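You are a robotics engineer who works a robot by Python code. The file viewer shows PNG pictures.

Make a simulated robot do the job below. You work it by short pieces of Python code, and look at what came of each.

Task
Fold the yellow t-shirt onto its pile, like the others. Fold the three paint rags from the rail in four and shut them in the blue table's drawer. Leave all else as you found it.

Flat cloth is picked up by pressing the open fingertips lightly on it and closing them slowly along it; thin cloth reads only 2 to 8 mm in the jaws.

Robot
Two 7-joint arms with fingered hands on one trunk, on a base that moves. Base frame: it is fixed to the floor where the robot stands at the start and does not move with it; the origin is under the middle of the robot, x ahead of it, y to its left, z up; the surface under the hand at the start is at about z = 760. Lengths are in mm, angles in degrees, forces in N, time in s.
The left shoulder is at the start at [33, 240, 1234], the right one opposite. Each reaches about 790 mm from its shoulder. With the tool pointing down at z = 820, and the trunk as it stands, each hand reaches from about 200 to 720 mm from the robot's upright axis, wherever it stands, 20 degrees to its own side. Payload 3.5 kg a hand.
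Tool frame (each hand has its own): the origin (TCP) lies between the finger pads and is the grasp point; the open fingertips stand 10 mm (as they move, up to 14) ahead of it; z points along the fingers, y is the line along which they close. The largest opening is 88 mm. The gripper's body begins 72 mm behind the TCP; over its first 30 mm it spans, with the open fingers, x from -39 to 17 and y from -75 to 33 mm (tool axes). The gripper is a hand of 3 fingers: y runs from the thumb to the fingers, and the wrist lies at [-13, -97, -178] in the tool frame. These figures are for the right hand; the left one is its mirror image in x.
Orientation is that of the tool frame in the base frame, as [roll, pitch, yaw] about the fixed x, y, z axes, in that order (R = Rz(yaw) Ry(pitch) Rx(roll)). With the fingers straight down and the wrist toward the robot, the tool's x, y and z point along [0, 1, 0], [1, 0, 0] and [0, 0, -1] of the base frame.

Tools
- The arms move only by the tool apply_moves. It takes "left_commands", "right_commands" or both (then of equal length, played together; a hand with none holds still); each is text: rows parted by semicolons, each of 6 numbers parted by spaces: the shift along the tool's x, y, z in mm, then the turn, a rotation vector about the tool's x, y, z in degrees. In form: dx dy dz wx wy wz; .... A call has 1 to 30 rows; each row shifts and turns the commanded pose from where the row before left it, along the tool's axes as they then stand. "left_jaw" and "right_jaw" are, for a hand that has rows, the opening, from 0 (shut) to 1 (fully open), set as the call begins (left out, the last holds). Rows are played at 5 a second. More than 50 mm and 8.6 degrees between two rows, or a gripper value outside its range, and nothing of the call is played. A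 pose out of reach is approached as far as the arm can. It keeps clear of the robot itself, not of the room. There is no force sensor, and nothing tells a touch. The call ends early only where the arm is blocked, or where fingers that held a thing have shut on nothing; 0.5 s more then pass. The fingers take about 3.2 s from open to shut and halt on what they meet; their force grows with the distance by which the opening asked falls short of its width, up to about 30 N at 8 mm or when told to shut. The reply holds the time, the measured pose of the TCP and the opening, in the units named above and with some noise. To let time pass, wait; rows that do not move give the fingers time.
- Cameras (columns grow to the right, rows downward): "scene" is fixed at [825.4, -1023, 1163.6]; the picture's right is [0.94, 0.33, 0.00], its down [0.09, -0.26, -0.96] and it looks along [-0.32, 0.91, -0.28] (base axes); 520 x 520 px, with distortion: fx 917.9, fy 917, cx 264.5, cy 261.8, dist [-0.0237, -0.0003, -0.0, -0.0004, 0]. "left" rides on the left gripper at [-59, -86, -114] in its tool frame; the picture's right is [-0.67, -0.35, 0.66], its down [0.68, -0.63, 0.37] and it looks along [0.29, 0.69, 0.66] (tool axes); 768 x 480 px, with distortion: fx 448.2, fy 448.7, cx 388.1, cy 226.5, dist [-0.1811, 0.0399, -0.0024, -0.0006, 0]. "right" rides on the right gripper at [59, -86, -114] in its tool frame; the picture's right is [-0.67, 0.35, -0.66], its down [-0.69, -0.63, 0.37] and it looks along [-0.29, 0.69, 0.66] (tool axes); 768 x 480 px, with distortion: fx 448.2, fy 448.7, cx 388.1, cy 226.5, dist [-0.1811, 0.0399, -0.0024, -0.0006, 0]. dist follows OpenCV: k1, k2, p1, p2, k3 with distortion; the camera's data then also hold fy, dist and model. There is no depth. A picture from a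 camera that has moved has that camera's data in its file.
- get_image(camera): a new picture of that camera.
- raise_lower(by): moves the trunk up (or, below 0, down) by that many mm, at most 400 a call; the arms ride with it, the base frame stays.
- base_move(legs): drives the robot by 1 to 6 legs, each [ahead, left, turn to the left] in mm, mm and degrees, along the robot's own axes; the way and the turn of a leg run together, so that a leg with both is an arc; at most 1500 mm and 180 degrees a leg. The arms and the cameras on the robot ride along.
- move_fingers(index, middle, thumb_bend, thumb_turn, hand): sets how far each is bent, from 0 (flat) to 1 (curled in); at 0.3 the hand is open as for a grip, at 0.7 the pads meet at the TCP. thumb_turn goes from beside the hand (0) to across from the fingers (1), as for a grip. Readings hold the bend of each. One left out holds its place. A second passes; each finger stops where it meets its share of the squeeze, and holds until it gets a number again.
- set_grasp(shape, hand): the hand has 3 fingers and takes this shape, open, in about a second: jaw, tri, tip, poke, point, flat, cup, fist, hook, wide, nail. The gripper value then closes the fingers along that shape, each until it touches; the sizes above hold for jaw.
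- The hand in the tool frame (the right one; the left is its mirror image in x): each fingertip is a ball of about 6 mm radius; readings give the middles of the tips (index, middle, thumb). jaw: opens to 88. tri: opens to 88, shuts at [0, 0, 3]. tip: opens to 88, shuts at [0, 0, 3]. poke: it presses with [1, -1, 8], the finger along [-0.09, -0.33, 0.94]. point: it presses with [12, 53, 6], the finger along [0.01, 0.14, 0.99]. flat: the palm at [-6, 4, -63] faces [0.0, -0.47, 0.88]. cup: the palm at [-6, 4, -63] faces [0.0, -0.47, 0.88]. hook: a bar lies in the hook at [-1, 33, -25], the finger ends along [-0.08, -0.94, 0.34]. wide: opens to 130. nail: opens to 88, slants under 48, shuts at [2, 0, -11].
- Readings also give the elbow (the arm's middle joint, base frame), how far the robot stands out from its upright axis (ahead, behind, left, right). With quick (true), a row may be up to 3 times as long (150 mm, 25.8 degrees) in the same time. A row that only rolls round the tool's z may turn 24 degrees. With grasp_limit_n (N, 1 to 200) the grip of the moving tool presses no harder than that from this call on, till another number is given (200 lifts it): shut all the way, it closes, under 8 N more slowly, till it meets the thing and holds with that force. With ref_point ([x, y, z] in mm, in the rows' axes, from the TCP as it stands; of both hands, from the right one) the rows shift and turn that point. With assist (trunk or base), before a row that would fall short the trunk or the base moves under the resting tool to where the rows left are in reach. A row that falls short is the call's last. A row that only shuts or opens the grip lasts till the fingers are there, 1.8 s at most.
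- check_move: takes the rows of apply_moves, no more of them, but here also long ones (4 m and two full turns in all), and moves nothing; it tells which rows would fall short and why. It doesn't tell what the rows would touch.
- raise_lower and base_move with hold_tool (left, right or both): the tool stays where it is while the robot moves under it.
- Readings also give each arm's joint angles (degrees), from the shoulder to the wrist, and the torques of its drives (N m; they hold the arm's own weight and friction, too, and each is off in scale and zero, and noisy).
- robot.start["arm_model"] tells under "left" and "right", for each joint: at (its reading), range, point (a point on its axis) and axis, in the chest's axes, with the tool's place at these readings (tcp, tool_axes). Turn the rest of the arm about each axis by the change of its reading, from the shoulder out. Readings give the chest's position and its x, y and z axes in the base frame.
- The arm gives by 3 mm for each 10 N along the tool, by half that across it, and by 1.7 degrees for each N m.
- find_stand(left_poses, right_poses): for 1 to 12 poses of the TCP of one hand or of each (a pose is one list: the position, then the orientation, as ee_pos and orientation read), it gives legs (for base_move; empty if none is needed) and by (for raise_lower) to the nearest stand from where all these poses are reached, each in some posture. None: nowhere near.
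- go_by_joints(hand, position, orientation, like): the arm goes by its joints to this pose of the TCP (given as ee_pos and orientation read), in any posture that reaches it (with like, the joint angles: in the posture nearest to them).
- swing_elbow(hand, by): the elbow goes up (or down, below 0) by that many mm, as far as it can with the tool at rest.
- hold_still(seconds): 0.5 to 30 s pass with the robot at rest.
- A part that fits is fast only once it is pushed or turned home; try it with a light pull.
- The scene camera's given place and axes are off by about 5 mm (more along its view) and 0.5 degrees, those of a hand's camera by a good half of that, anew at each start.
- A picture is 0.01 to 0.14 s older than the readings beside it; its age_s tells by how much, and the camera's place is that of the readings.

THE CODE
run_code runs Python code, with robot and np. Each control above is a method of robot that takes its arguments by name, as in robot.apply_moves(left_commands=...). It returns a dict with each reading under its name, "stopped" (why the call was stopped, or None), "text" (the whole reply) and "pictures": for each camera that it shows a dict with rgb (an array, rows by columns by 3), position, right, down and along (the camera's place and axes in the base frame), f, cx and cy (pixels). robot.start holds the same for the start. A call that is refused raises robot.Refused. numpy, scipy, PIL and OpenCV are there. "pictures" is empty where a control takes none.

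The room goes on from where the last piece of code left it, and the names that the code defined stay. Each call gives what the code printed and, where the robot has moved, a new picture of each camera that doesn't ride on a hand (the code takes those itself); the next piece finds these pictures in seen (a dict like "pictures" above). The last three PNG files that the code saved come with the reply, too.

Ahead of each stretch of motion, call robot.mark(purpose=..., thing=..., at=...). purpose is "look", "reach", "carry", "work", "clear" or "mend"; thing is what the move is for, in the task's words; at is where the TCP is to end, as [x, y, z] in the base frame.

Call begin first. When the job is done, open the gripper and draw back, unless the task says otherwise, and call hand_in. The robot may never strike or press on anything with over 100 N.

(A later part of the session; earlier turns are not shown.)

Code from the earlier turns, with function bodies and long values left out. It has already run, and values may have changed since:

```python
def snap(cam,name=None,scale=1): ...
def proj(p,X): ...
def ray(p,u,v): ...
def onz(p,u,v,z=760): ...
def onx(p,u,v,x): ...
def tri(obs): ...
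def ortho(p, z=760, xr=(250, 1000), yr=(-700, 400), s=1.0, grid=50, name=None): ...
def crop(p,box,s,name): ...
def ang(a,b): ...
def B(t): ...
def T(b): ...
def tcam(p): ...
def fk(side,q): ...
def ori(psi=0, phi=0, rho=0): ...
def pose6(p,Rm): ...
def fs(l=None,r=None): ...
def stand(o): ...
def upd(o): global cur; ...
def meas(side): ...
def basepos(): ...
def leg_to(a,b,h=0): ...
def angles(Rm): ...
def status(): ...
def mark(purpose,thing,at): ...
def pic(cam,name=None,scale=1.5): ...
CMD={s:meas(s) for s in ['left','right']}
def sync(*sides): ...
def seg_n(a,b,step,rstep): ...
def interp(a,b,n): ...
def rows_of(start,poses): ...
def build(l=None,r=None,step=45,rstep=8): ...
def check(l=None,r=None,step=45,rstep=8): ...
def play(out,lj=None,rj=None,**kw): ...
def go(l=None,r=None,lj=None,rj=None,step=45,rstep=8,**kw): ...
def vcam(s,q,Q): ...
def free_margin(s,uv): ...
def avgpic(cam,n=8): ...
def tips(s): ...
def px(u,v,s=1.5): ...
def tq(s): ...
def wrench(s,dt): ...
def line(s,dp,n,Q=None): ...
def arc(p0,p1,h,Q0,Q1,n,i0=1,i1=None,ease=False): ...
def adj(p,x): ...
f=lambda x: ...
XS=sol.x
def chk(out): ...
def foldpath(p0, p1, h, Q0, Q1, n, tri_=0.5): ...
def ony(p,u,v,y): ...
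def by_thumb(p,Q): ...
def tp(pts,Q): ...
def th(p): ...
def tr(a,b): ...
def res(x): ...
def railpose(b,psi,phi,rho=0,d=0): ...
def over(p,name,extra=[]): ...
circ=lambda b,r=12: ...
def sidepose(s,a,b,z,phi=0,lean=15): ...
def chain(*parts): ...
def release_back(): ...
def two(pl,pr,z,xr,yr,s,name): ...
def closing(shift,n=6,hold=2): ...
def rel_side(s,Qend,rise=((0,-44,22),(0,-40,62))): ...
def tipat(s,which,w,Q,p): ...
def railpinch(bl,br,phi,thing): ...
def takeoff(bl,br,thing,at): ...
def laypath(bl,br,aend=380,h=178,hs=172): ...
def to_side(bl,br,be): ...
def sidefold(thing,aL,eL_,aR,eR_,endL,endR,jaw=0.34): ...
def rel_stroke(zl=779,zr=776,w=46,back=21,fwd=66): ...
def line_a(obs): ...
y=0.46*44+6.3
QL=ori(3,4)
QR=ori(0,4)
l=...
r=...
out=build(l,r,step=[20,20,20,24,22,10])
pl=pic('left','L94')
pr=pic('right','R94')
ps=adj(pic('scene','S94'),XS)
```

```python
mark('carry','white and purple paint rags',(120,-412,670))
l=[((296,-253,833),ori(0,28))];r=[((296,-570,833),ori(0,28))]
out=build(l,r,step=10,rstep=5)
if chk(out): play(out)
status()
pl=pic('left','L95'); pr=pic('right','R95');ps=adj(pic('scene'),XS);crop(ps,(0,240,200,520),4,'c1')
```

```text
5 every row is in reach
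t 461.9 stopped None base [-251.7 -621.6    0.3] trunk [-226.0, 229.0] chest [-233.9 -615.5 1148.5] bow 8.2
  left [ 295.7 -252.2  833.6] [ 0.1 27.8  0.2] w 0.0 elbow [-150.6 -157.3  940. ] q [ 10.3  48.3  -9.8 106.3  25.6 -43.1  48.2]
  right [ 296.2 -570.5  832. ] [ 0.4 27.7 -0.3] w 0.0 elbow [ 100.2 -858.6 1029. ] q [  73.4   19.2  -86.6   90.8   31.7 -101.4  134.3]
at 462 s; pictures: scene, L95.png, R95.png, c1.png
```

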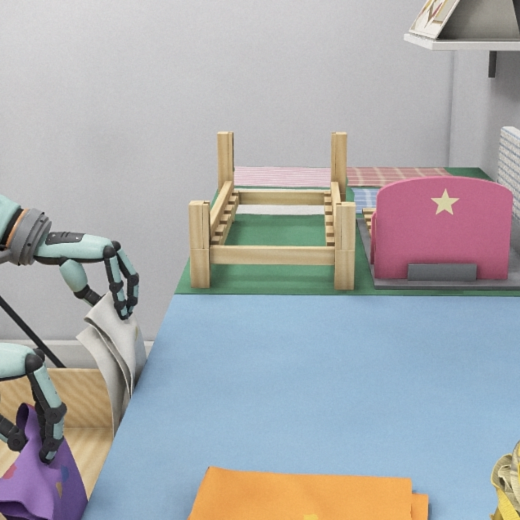

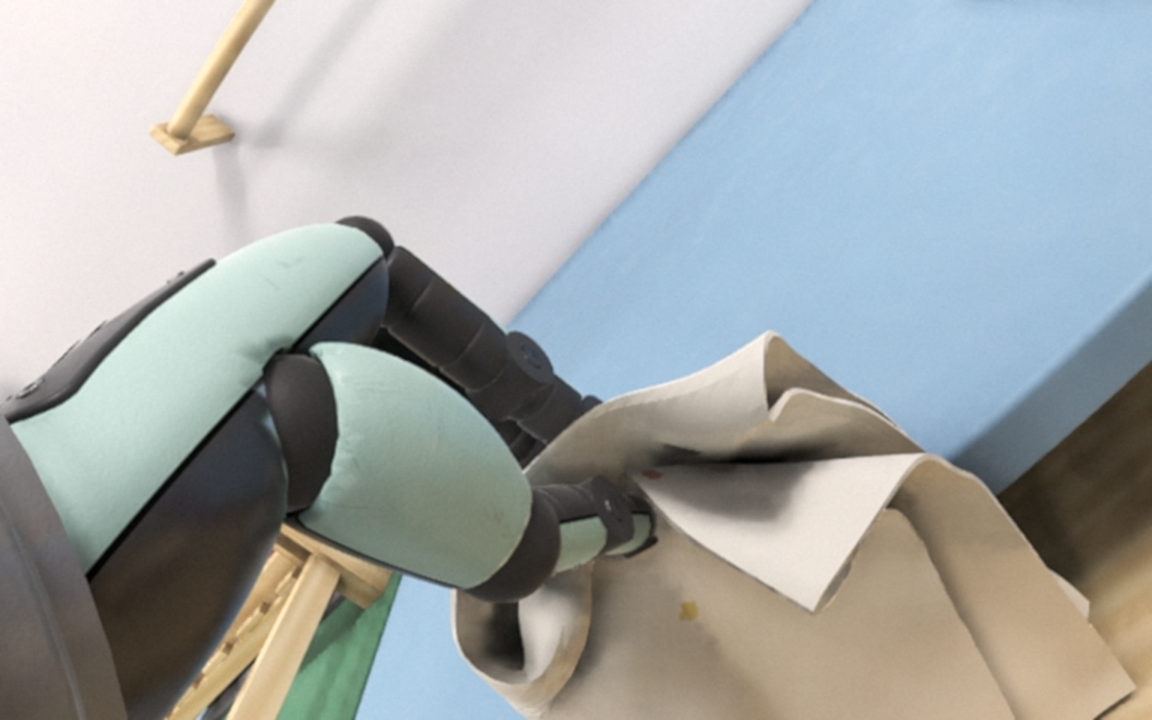

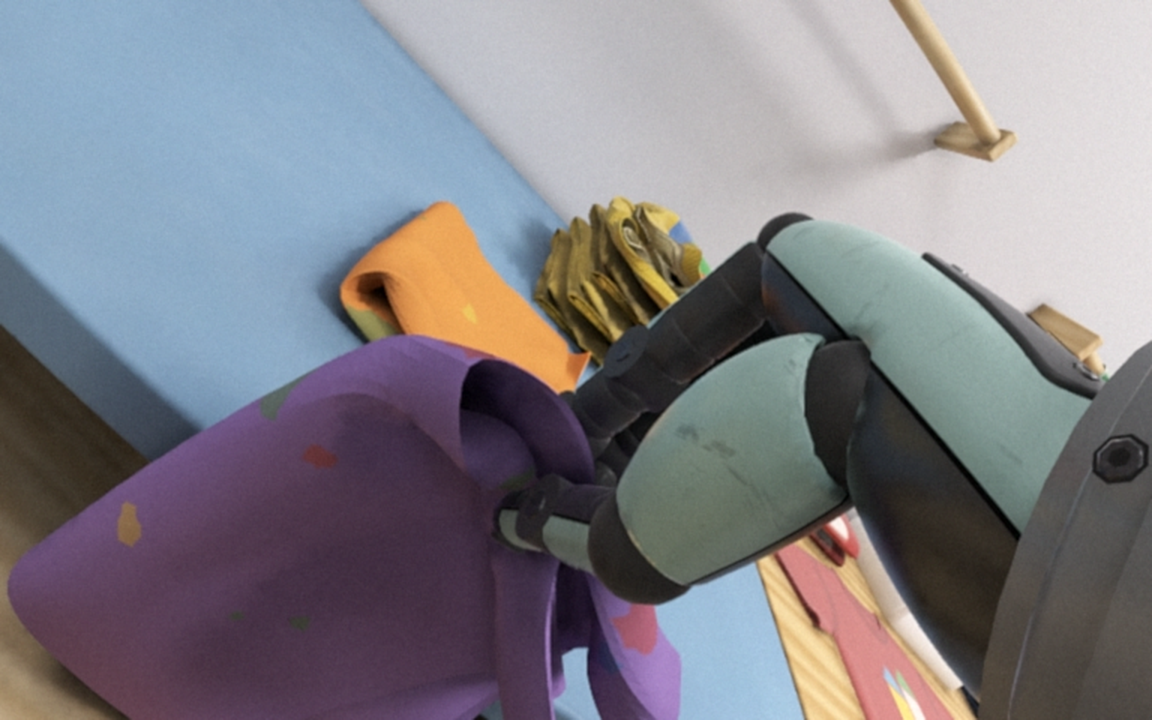

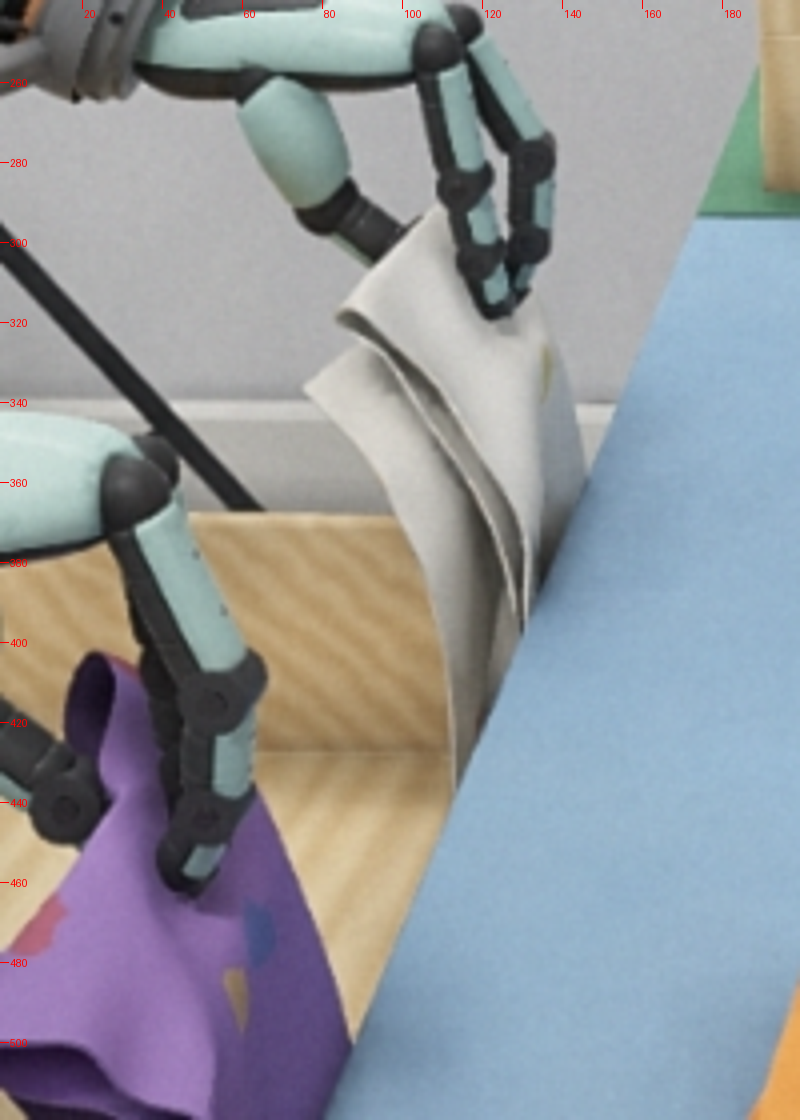

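```python
W=[((290,820),28),((268,806),27),((238,784),25),((190,737),20),((147,691),13),((126,668),8)]
l=[((a,-253,z),ori(0,f)) for (a,z),f in W];r=[((a,-570,z),ori(0,f)) for (a,z),f in W]
out=build(l,r,step=[14,14,19,23,22,12])
if chk(out): play(out)
status()
pl=pic('left','L96'); pr=pic('right','R96');ps=adj(pic('scene'),XS)
```

```text
15 every row is in reach
t 466.0 stopped None base [-251.7 -621.6    0.3] trunk [-226.0, 229.0] chest [-235.2 -615.6 1148.8] bow 8.1
  left [ 125.7 -252.9  669.2] [ 0.4  8.2 -0.2] w 0.0 elbow [-256.7 -168.3  932. ] q [-10.6  45.2 -15.  106.6  21.4 -39.   46.1]
  right [ 125.2 -572.   667.7] [ 0.3  7.9 -0.3] w 0.0 elbow [  33.  -852.4  934. ] q [  54.3   12.1  -95.    90.5   32.  -103.2  141.1]
at 466 s; pictures: scene, L96.png, R96.png
```

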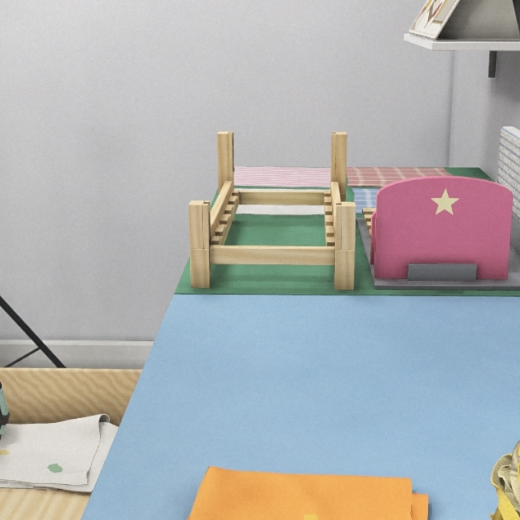

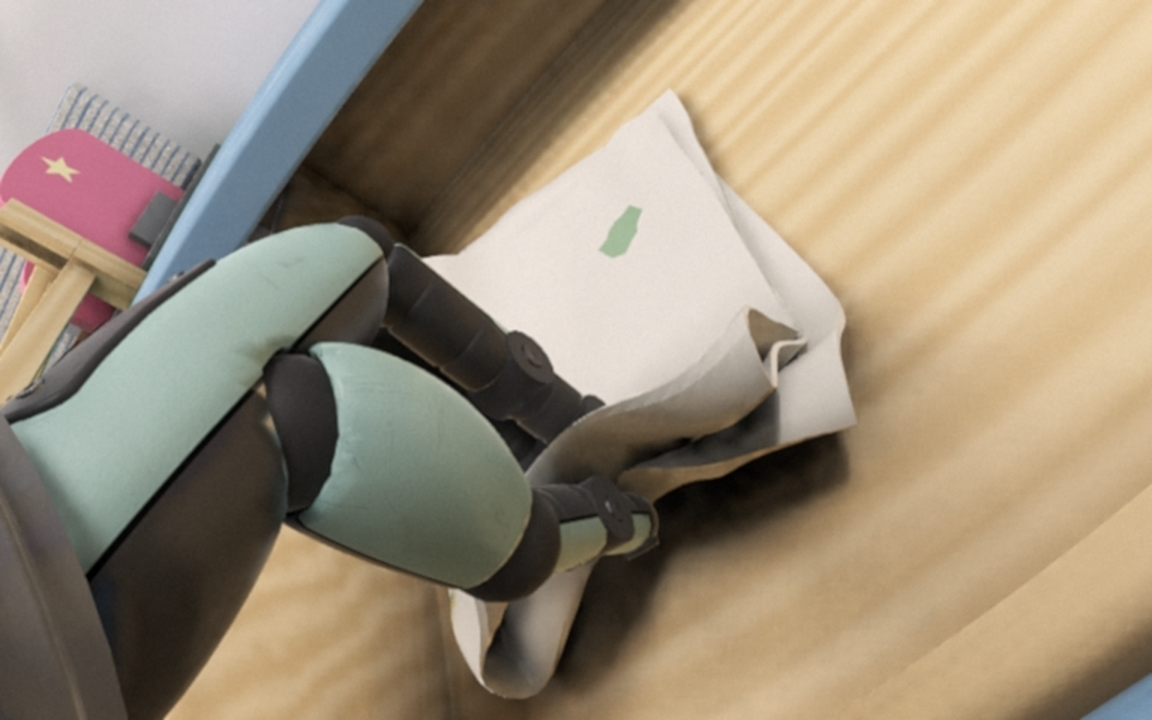

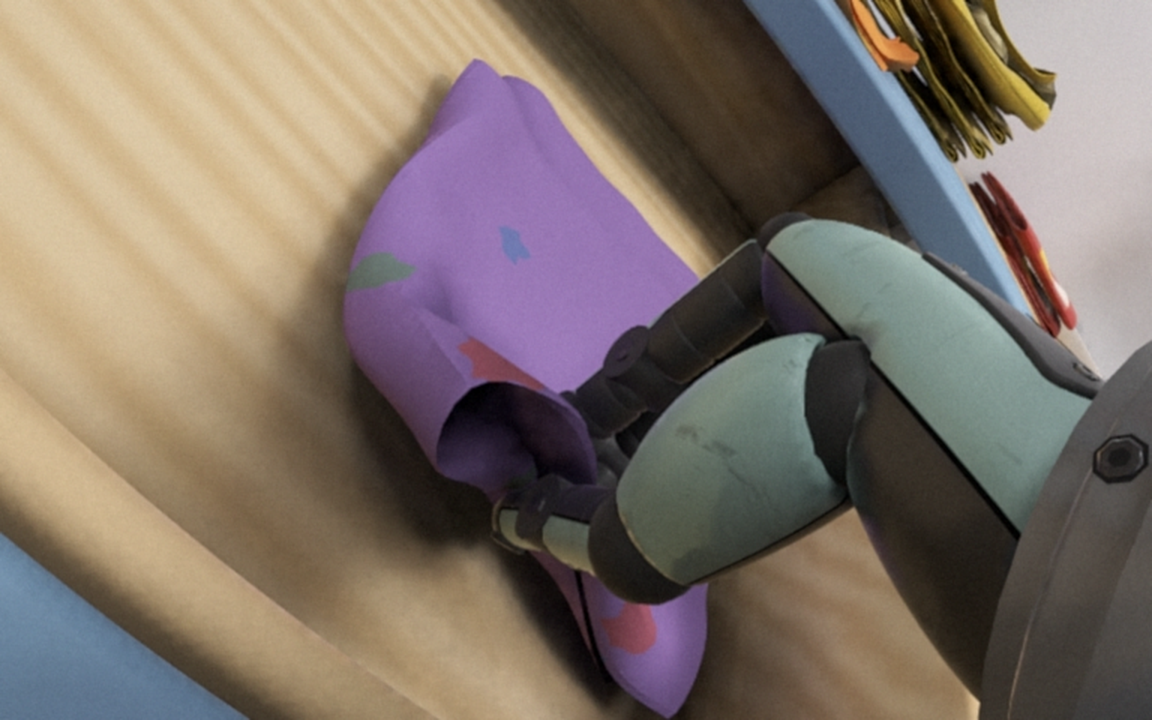

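```python
def rel_drawer(s):
    p,Q=CMD[s];return [(p+np.array(d,float),Q) for d in ((0,0,0),(-1,0,0),(-4,0,1),(-9,0,2),(-15,0,6),(-20,0,16),(-22,0,36),(-20,0,66))]
mark('clear','white and purple paint rags',(120,-450,830))
out=chain({s:rel_drawer(s) for s in ('left','right')},([((125,-300,825),ori(-8,-4))],[((125,-610,830),ori(10,-4))],36,8))
if chk(out): play(out,0.36,0.36)
status()
pl=pic('left','L97'); pr=pic('right','R97');P97=(pl,pr)
two(pl,pr,654,(30,350),(-680,-140),1.3,'O97')
```

```text
11 every row is in reach
t 470.2 stopped None base [-251.7 -621.6    0.3] trunk [-226.0, 229.0] chest [-234.7 -615.8 1148.9] bow 8.1
  left [ 125.1 -300.4  825.2] [-8.  -4.  -0.2] w 32.0 elbow [-185.3 -100.5 1022. ] q [  1.3  67.8 -13.  131.9  61.3 -75.5  60.8]
  right [ 125.2 -610.8  828.2] [10.3 -3.8 -0.2] w 31.7 elbow [  71.4 -924.   996. ] q [  61.5   28.7  -73.9  121.7   64.9 -118.4  126.8]
at 470 s; pictures: scene, L97.png, R97.png, O97.png
```

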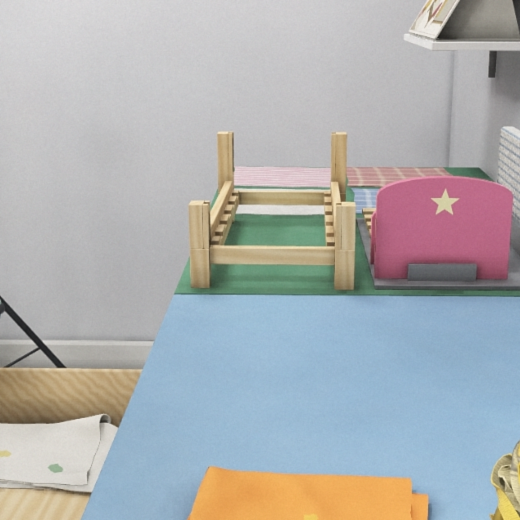

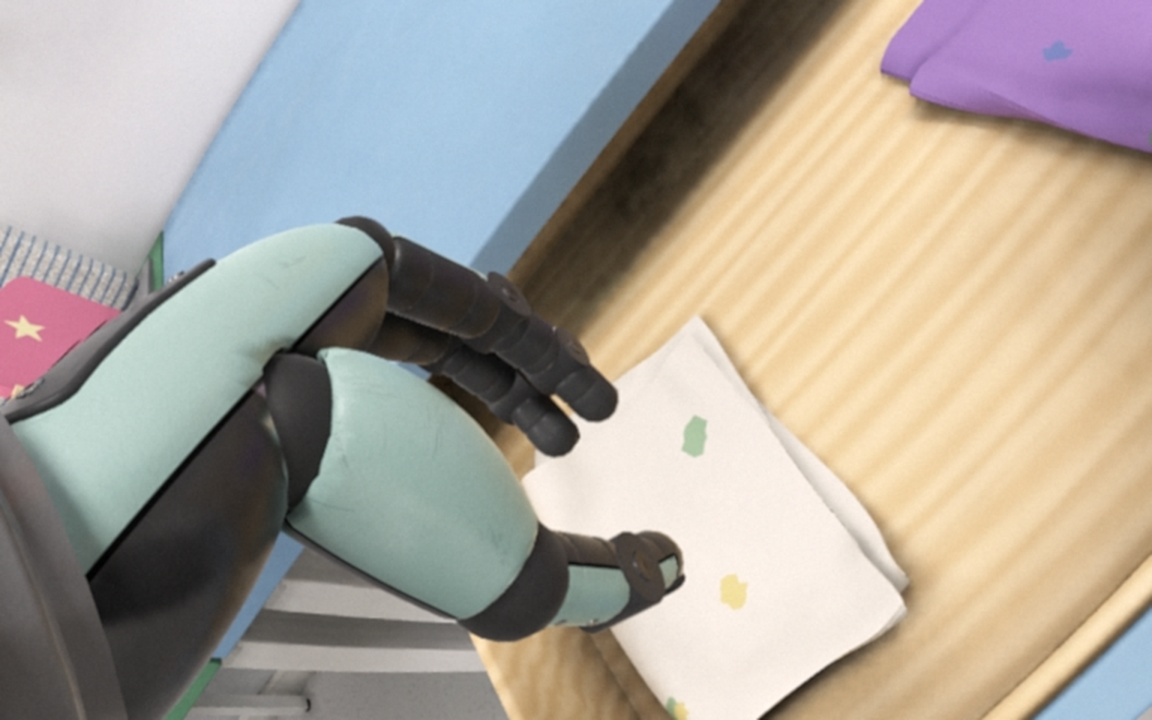

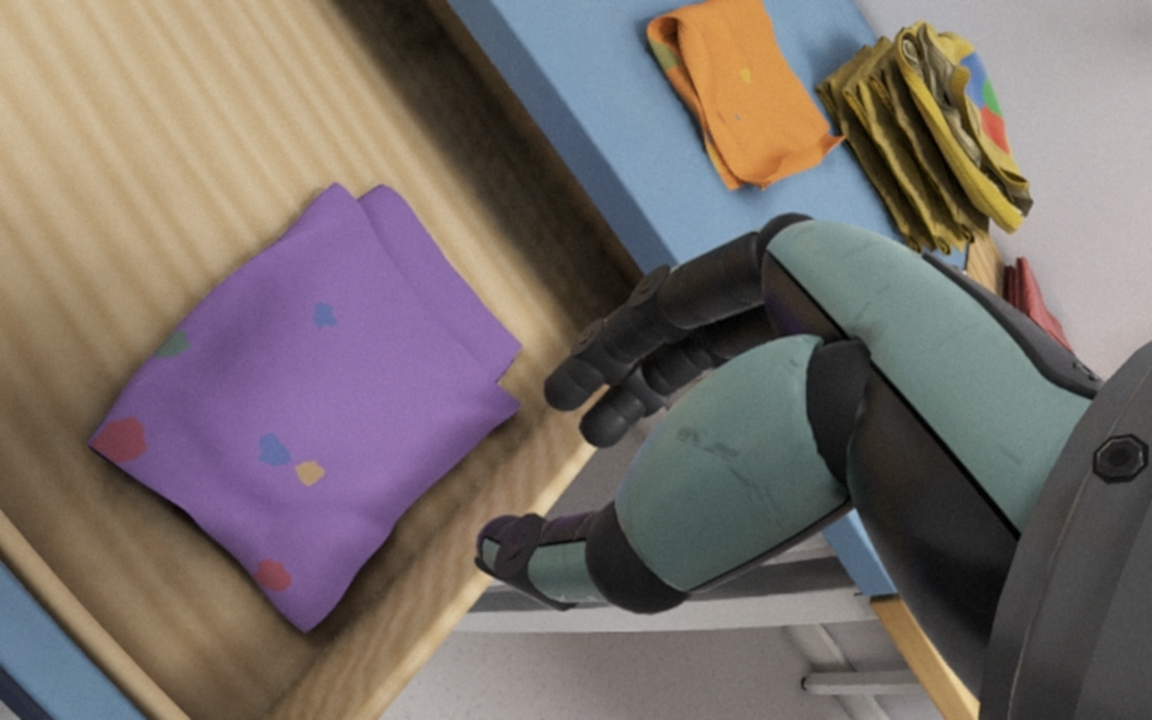

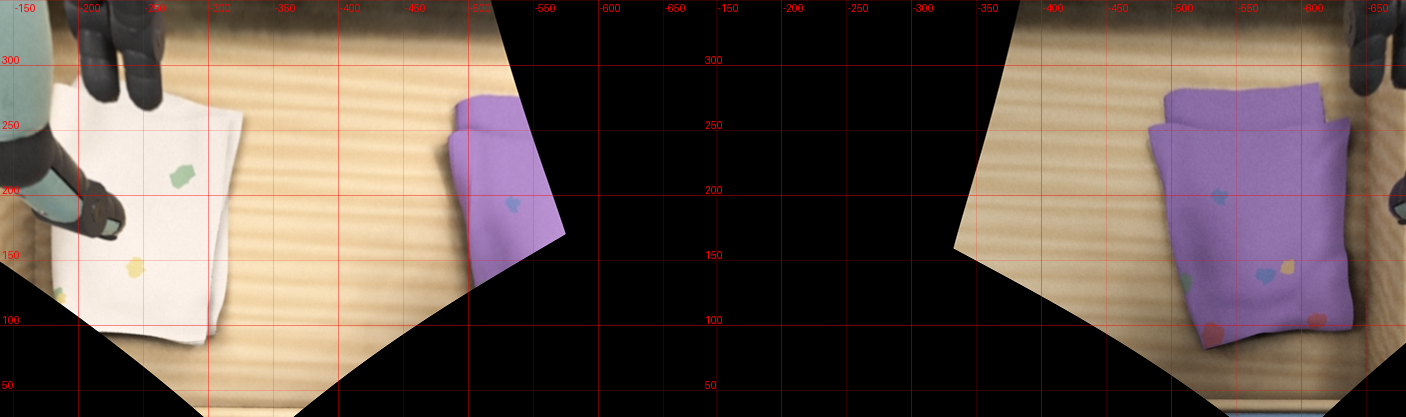

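```python
mark('reach','orange paint rag',(368,-562,835))
l=[((240,-440,850),ori(-8,0)),((365,-560,838),ori(-4,3))]
r=[((110,-730,850),ori(14,0)),((100,-810,860),ori(16,4))]
out=build(l,r,step=42)
if chk(out): play(out,0.46,0.36)
status()
pl=pic('left','L98');ortho(pl,z=766,xr=(340,620),yr=(-690,-450),s=2.4,name='O98')
```

```text
10 right hand would fall short: row 8, 9, 10 (row 8: joint 4 at its end (1 is at the shoulder); short by 5.0 mm and 0.0 degrees; the last pose is in reach with the trunk moved by 50.0 mm; with assist the robot looks for a place from which the rows are in reach)
t 470.2 stopped None base [-251.7 -621.6    0.3] trunk [-226.0, 229.0] chest [-234.7 -615.8 1148.9] bow 8.1
  left [ 125.1 -300.4  825.2] [-8.  -4.  -0.2] w 32.0 elbow [-185.3 -100.5 1022. ] q [  1.3  67.8 -13.  131.9  61.3 -75.5  60.8]
  right [ 125.2 -610.8  828.2] [10.3 -3.8 -0.2] w 31.7 elbow [  71.4 -924.   996. ] q [  61.5   28.7  -73.9  121.7   64.9 -118.4  126.8]
at 470 s; pictures: scene, L98.png, O98.png
```

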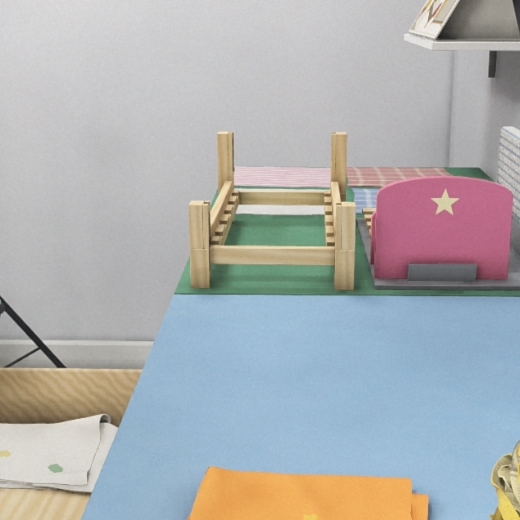

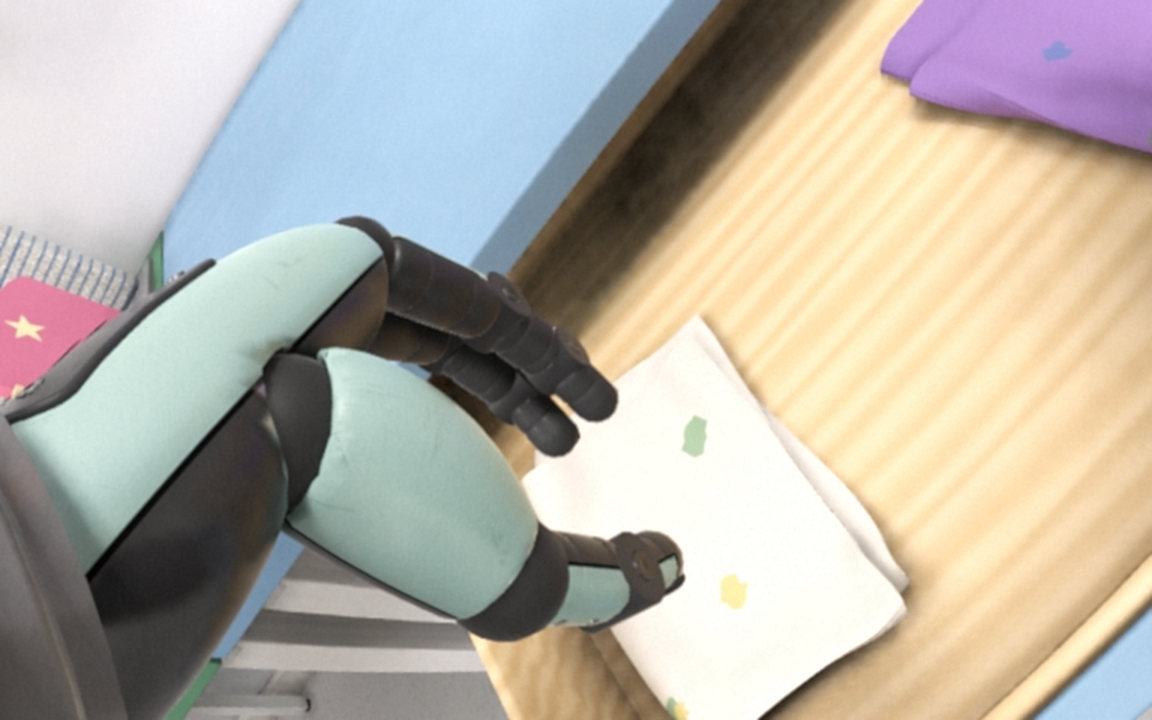

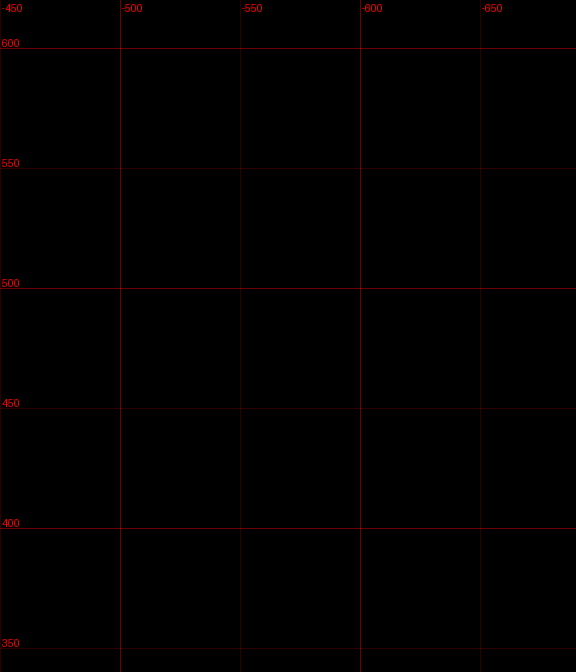

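```python
r=[((150,-710,845),ori(32,-4)),((175,-775,855),ori(55,-4))]
out=build(l,r,step=42)
if chk(out): play(out,0.46,0.36)
status()
pl=pic('left','L98');ortho(pl,z=766,xr=(340,620),yr=(-690,-450),s=2.4,name='O98');pr=pic('right','R98')
```

```text
10 every row is in reach
t 473.3 stopped None base [-251.7 -621.6    0.3] trunk [-226.0, 229.0] chest [-233.4 -618.3 1148.9] bow 8.2
  left [ 366.2 -561.6  838.4] [-3.9  3.   0.1] w 38.9 elbow [  59.5 -336.9  974. ] q [ 56.7  20.1 -41.   79.6  43.6 -88.   73.1]
  right [ 175.5 -776.4  853.5] [55.3 -4.1  0.1] w 31.7 elbow [   -2. -1096.  1106.] q [ 59.8  70.6 -67.6 122.9  79.5 -53.9  29.6]
at 473 s; pictures: scene, L98.png, O98.png, R98.png
```

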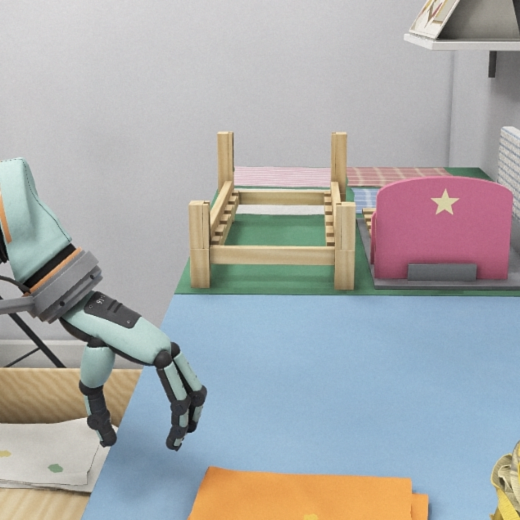

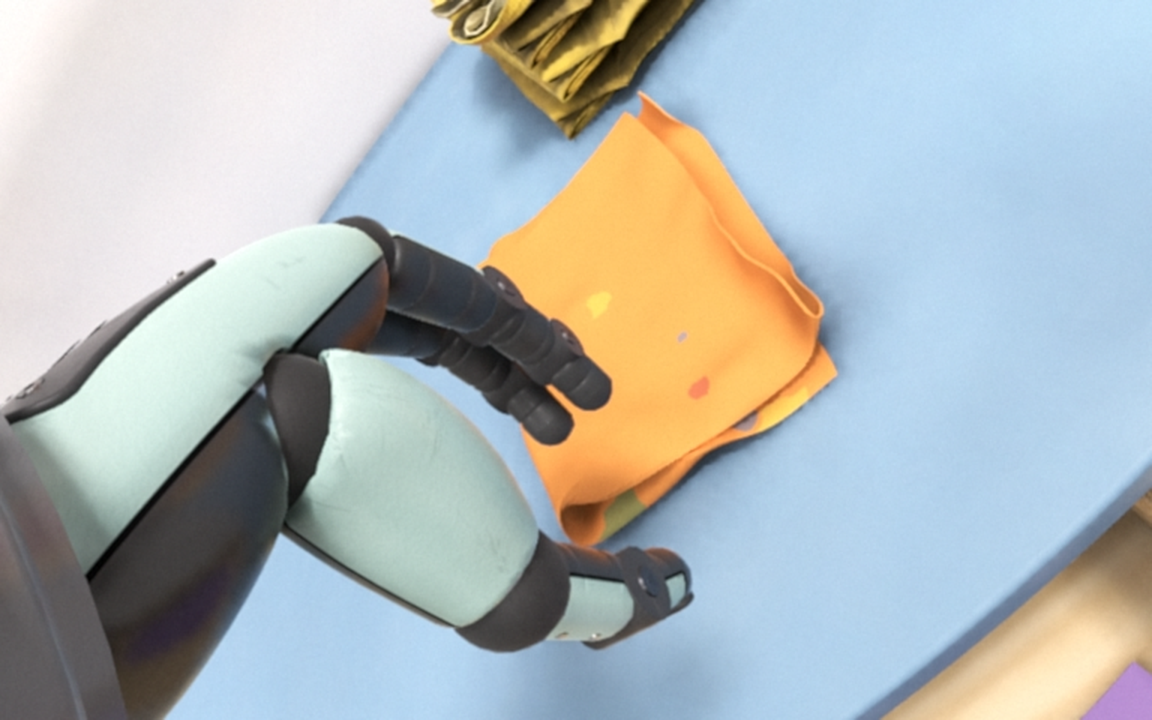

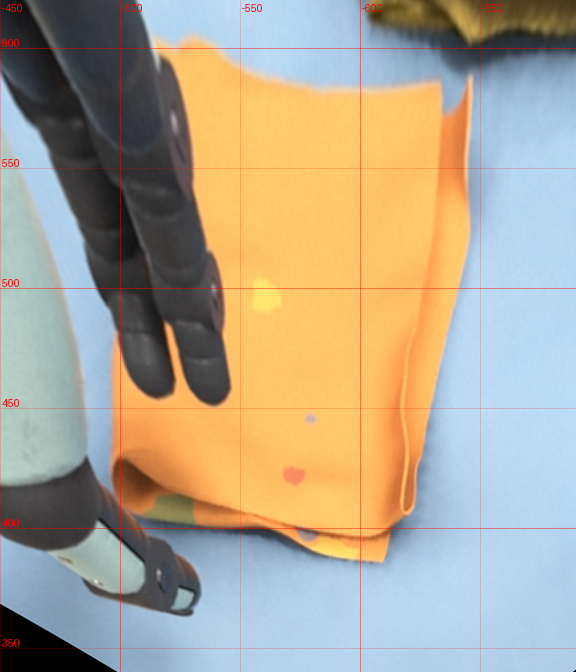

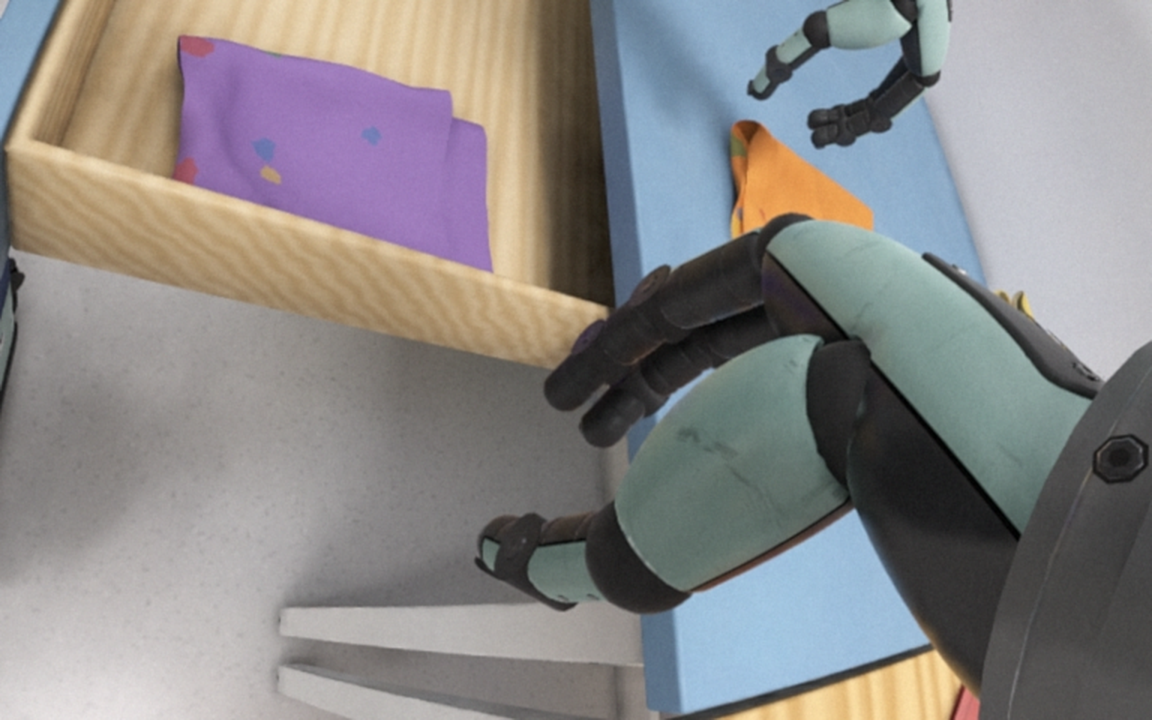

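```python
QL=ori(-5,4);a0=398-8+y
mark('reach','orange paint rag',(a0+15,-567,769))
out=build([((a0-6,-565,795),QL),((a0,-566,778),QL),((a0,-566,769),QL)],None,step=[32,18,9])
if chk(out):
    play(out,0.46);print(tips('left'))
    play(closing({'left':(15,-1.3,-0.3)},6,3),0);status()
    mark('carry','orange paint rag',(124,-405,668))
    pL=CMD['left'][0].copy()
    go([(pL+[2,0,22],QL),(pL+[6,0,62],ori(-4,8))],None,step=[11,20]);status()
pl=pic('left','L99'); pr=pic('right','R99');ps=adj(pic('scene'),XS);crop(ps,(150,370,440,520),4,'c1')
```

```text
5 every row is in reach
[[ 443.7 -574.   769.6]
 [ 444.7 -560.5  770.9]
 [ 391.1 -564.4  768.5]]
t 476.9 stopped None base [-251.7 -621.6    0.3] trunk [-226.0, 229.0] chest [-234.7 -618.3 1148.9] bow 8.1
  left [ 433.3 -569.2  771.9] [-5.   4.1  0.1] w 3.6 elbow [  82.  -402.6 1003. ] q [ 66.4  10.3 -45.6  41.4  36.8 -56.3  57. ]
  right [ 174.9 -776.1  853.7] [55.3 -4.1  0.1] w 31.7 elbow [   -0.8 -1095.3  1106. ] q [ 59.8  70.5 -67.6 122.7  79.6 -53.9  29.5]
t 479.8 stopped None base [-251.7 -621.6    0.3] trunk [-226.0, 229.0] chest [-233.1 -618.2 1148.5] bow 8.2
  left [ 438.6 -565.9  831.5] [-4.   8.   0.1] w 0.0 elbow [  84.9 -373.1 1007. ] q [ 65.8  15.8 -44.   56.4  37.4 -67.   64.1]
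  right [ 175.4 -776.2  853.6] [55.3 -4.1  0.1] w 31.7 elbow [   -1.1 -1096.3  1106. ] q [ 59.9  70.7 -67.5 123.   79.6 -54.   29.7]
at 480 s; pictures: scene, L99.png, R99.png, c1.png
```

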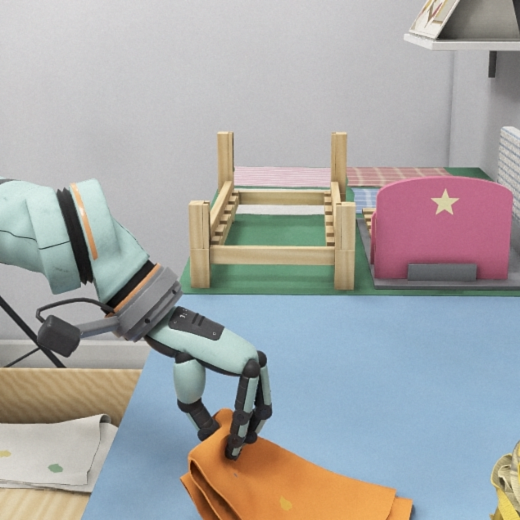

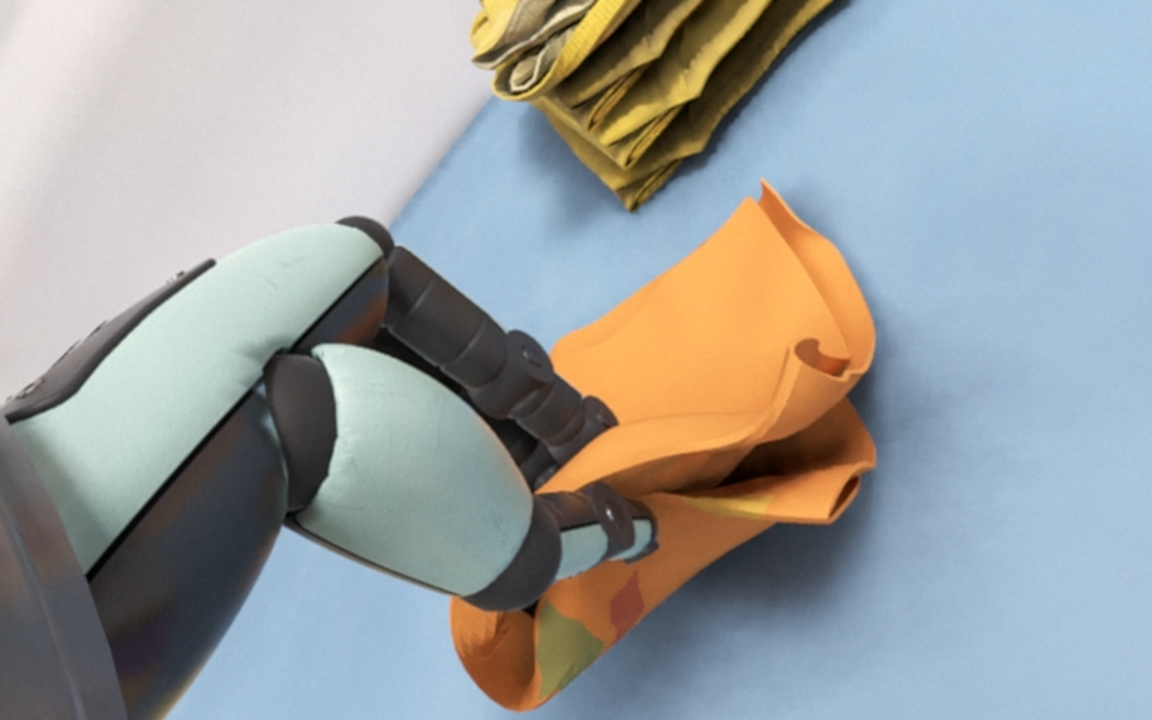

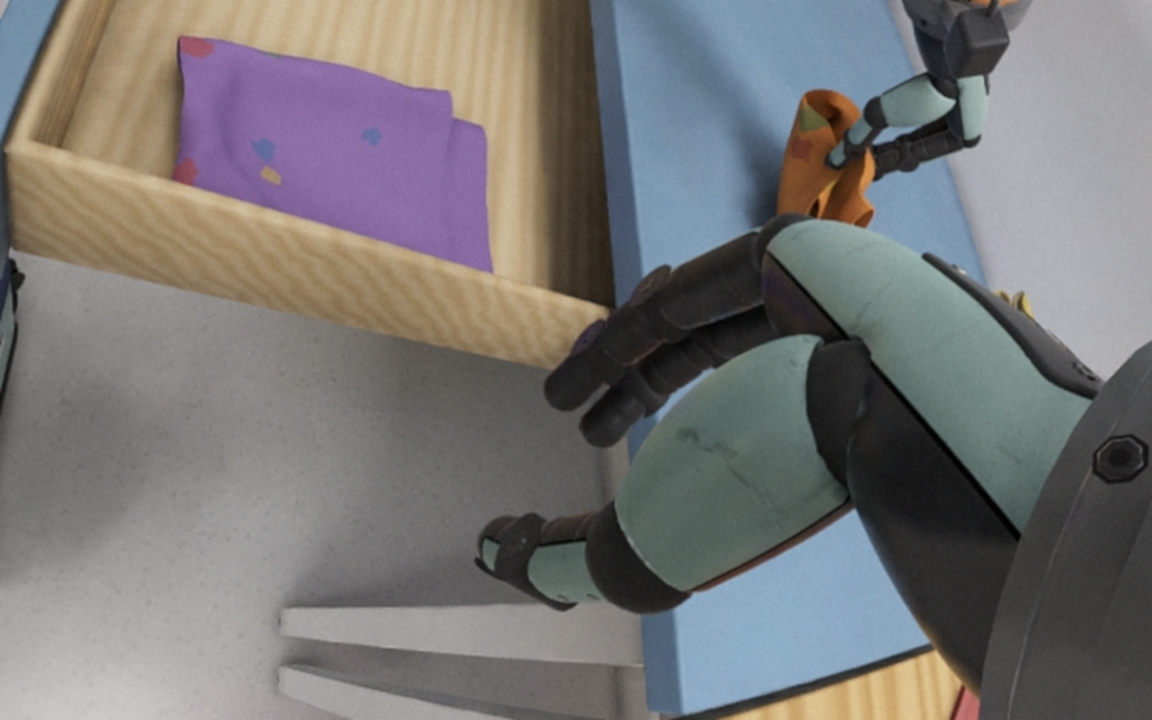

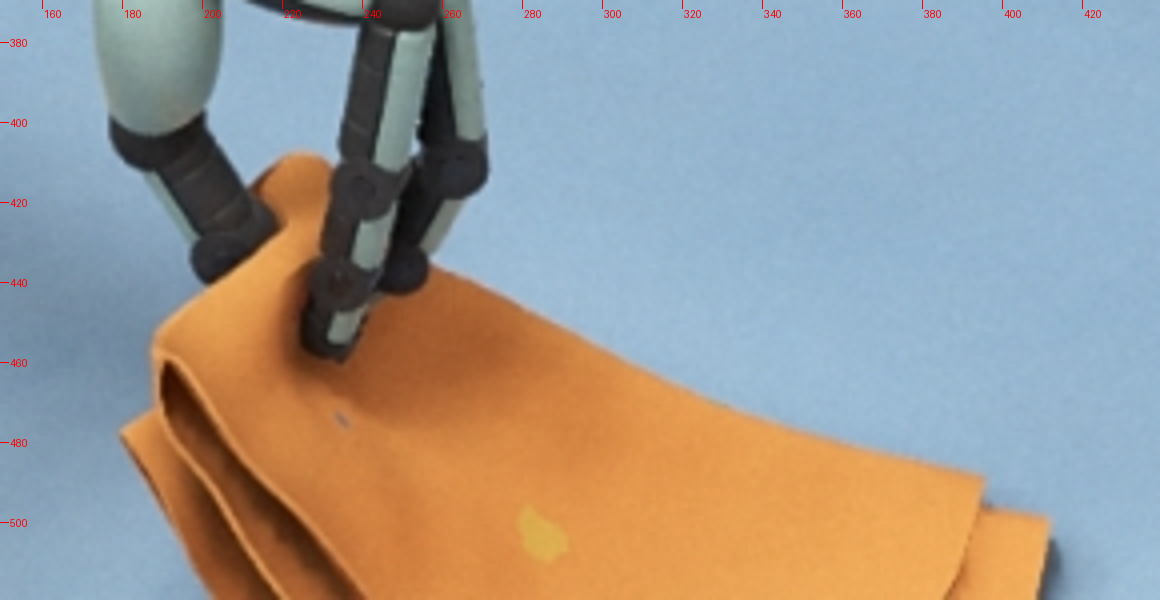

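```python
l=[((428,-565,890),ori(-3,8)),((390,-555,935),ori(-2,8)),((325,-520,948),ori(-1,8)),((292,-465,935),ori(0,8)),((286,-420,900),ori(0,10)),((288,-409,868),ori(0,16)),((296,-408,833),ori(0,28))]
out=build(l,None,step=[20,20,22,22,20,14,10],rstep=5)
if chk(out): play(out)
status()
pl=pic('left','L100'); pr=pic('right','R100');ps=adj(pic('scene'),XS)
```

```text
24 every row is in reach
t 485.6 stopped None base [-251.7 -621.6    0.3] trunk [-226.0, 229.0] chest [-234.1 -617.3 1148.7] bow 8.1
  left [ 296.3 -407.5  834. ] [-0.2 27.9  0.3] w 0.0 elbow [ -86.4 -203.5  920. ] q [ 23.6  40.3 -32.4 112.9   9.4 -66.9  76.3]
  right [ 175.4 -775.5  853.7] [55.3 -4.2  0.1] w 31.7 elbow [    0.2 -1095.6  1110. ] q [ 61.   70.9 -69.  122.8  79.4 -53.   29.7]
at 486 s; pictures: scene, L100.png, R100.png
```

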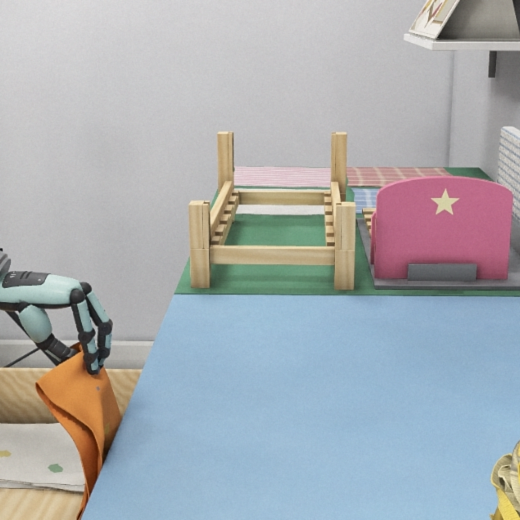

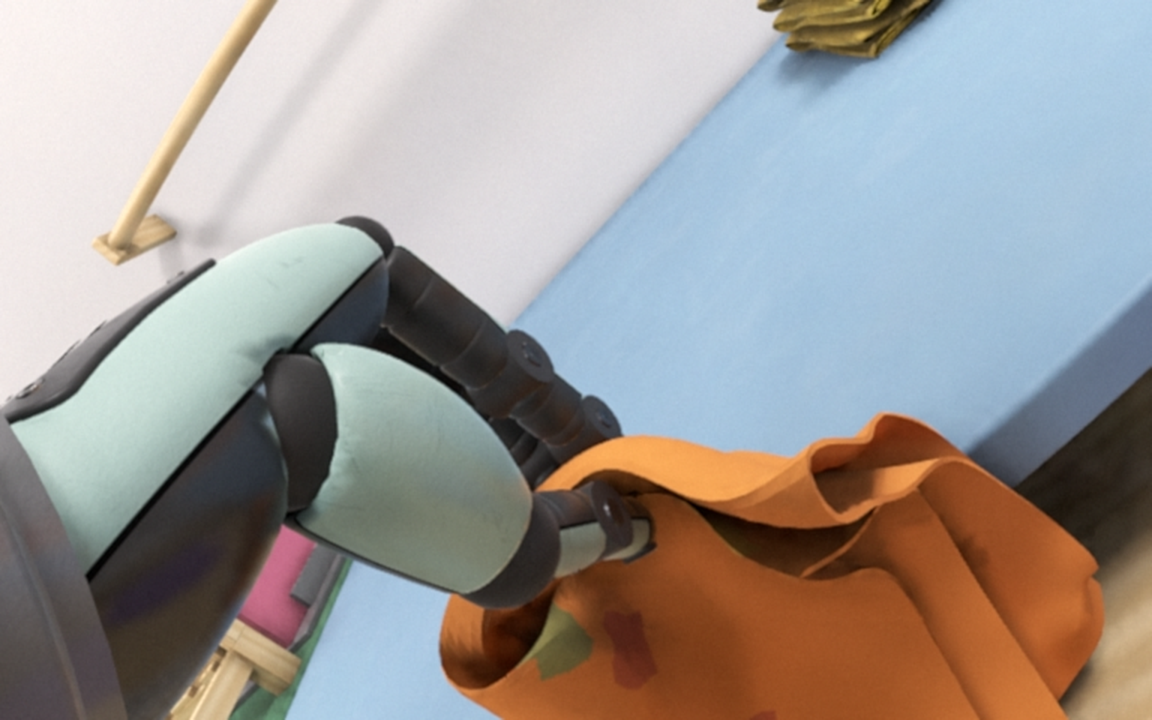

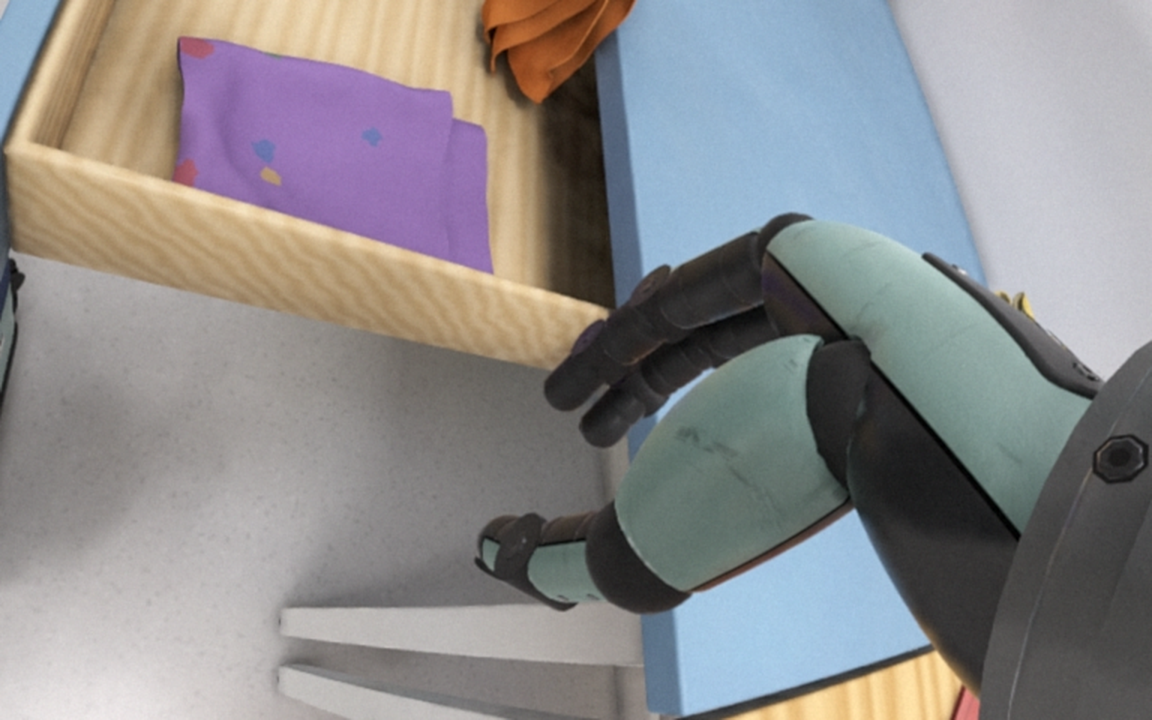

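```python
print([onz(pr,*px(538,102),z).round() for z in (650,665,680)],[onz(pr,*px(493,72),z).round() for z in (648,660)],tri([(pr,*px(538,102)),(pl,*px(1099,570))]))
bb=-405
l=[((a,bb,z),ori(0,f)) for (a,z),f in W]
out=build(l,None,step=[14,14,19,23,22,12])
if chk(out): play(out)
status()
pl=pic('left','L101'); pr=pic('right','R101');ps=adj(pic('scene'),XS)
```

```text
[array([ 330., -444.,  650.]), array([ 319., -461.,  665.]), array([ 307., -477.,  680.])] [array([ 290., -433.,  648.]), array([ 282., -447.,  660.])] (array([ 310.6, -472.4,  675.4]), [0.05826596516851164, 0.05826596516839585])
15 every row is in reach
t 489.2 stopped None base [-251.7 -621.6    0.3] trunk [-226.0, 229.0] chest [-235.1 -617.2 1149.1] bow 8.1
  left [ 126.2 -404.9  668.9] [ 0.1  7.8 -0. ] w 0.0 elbow [-195.4 -196.8  901. ] q [  3.3  40.2 -41.2 113.2   3.6 -64.   80.1]
  right [ 175.2 -775.4  853.7] [55.3 -4.2  0.1] w 31.7 elbow [    0.5 -1094.7  1110. ] q [ 61.   70.7 -69.1 122.5  79.5 -53.   29.5]
at 489 s; pictures: scene, L101.png, R101.png
```

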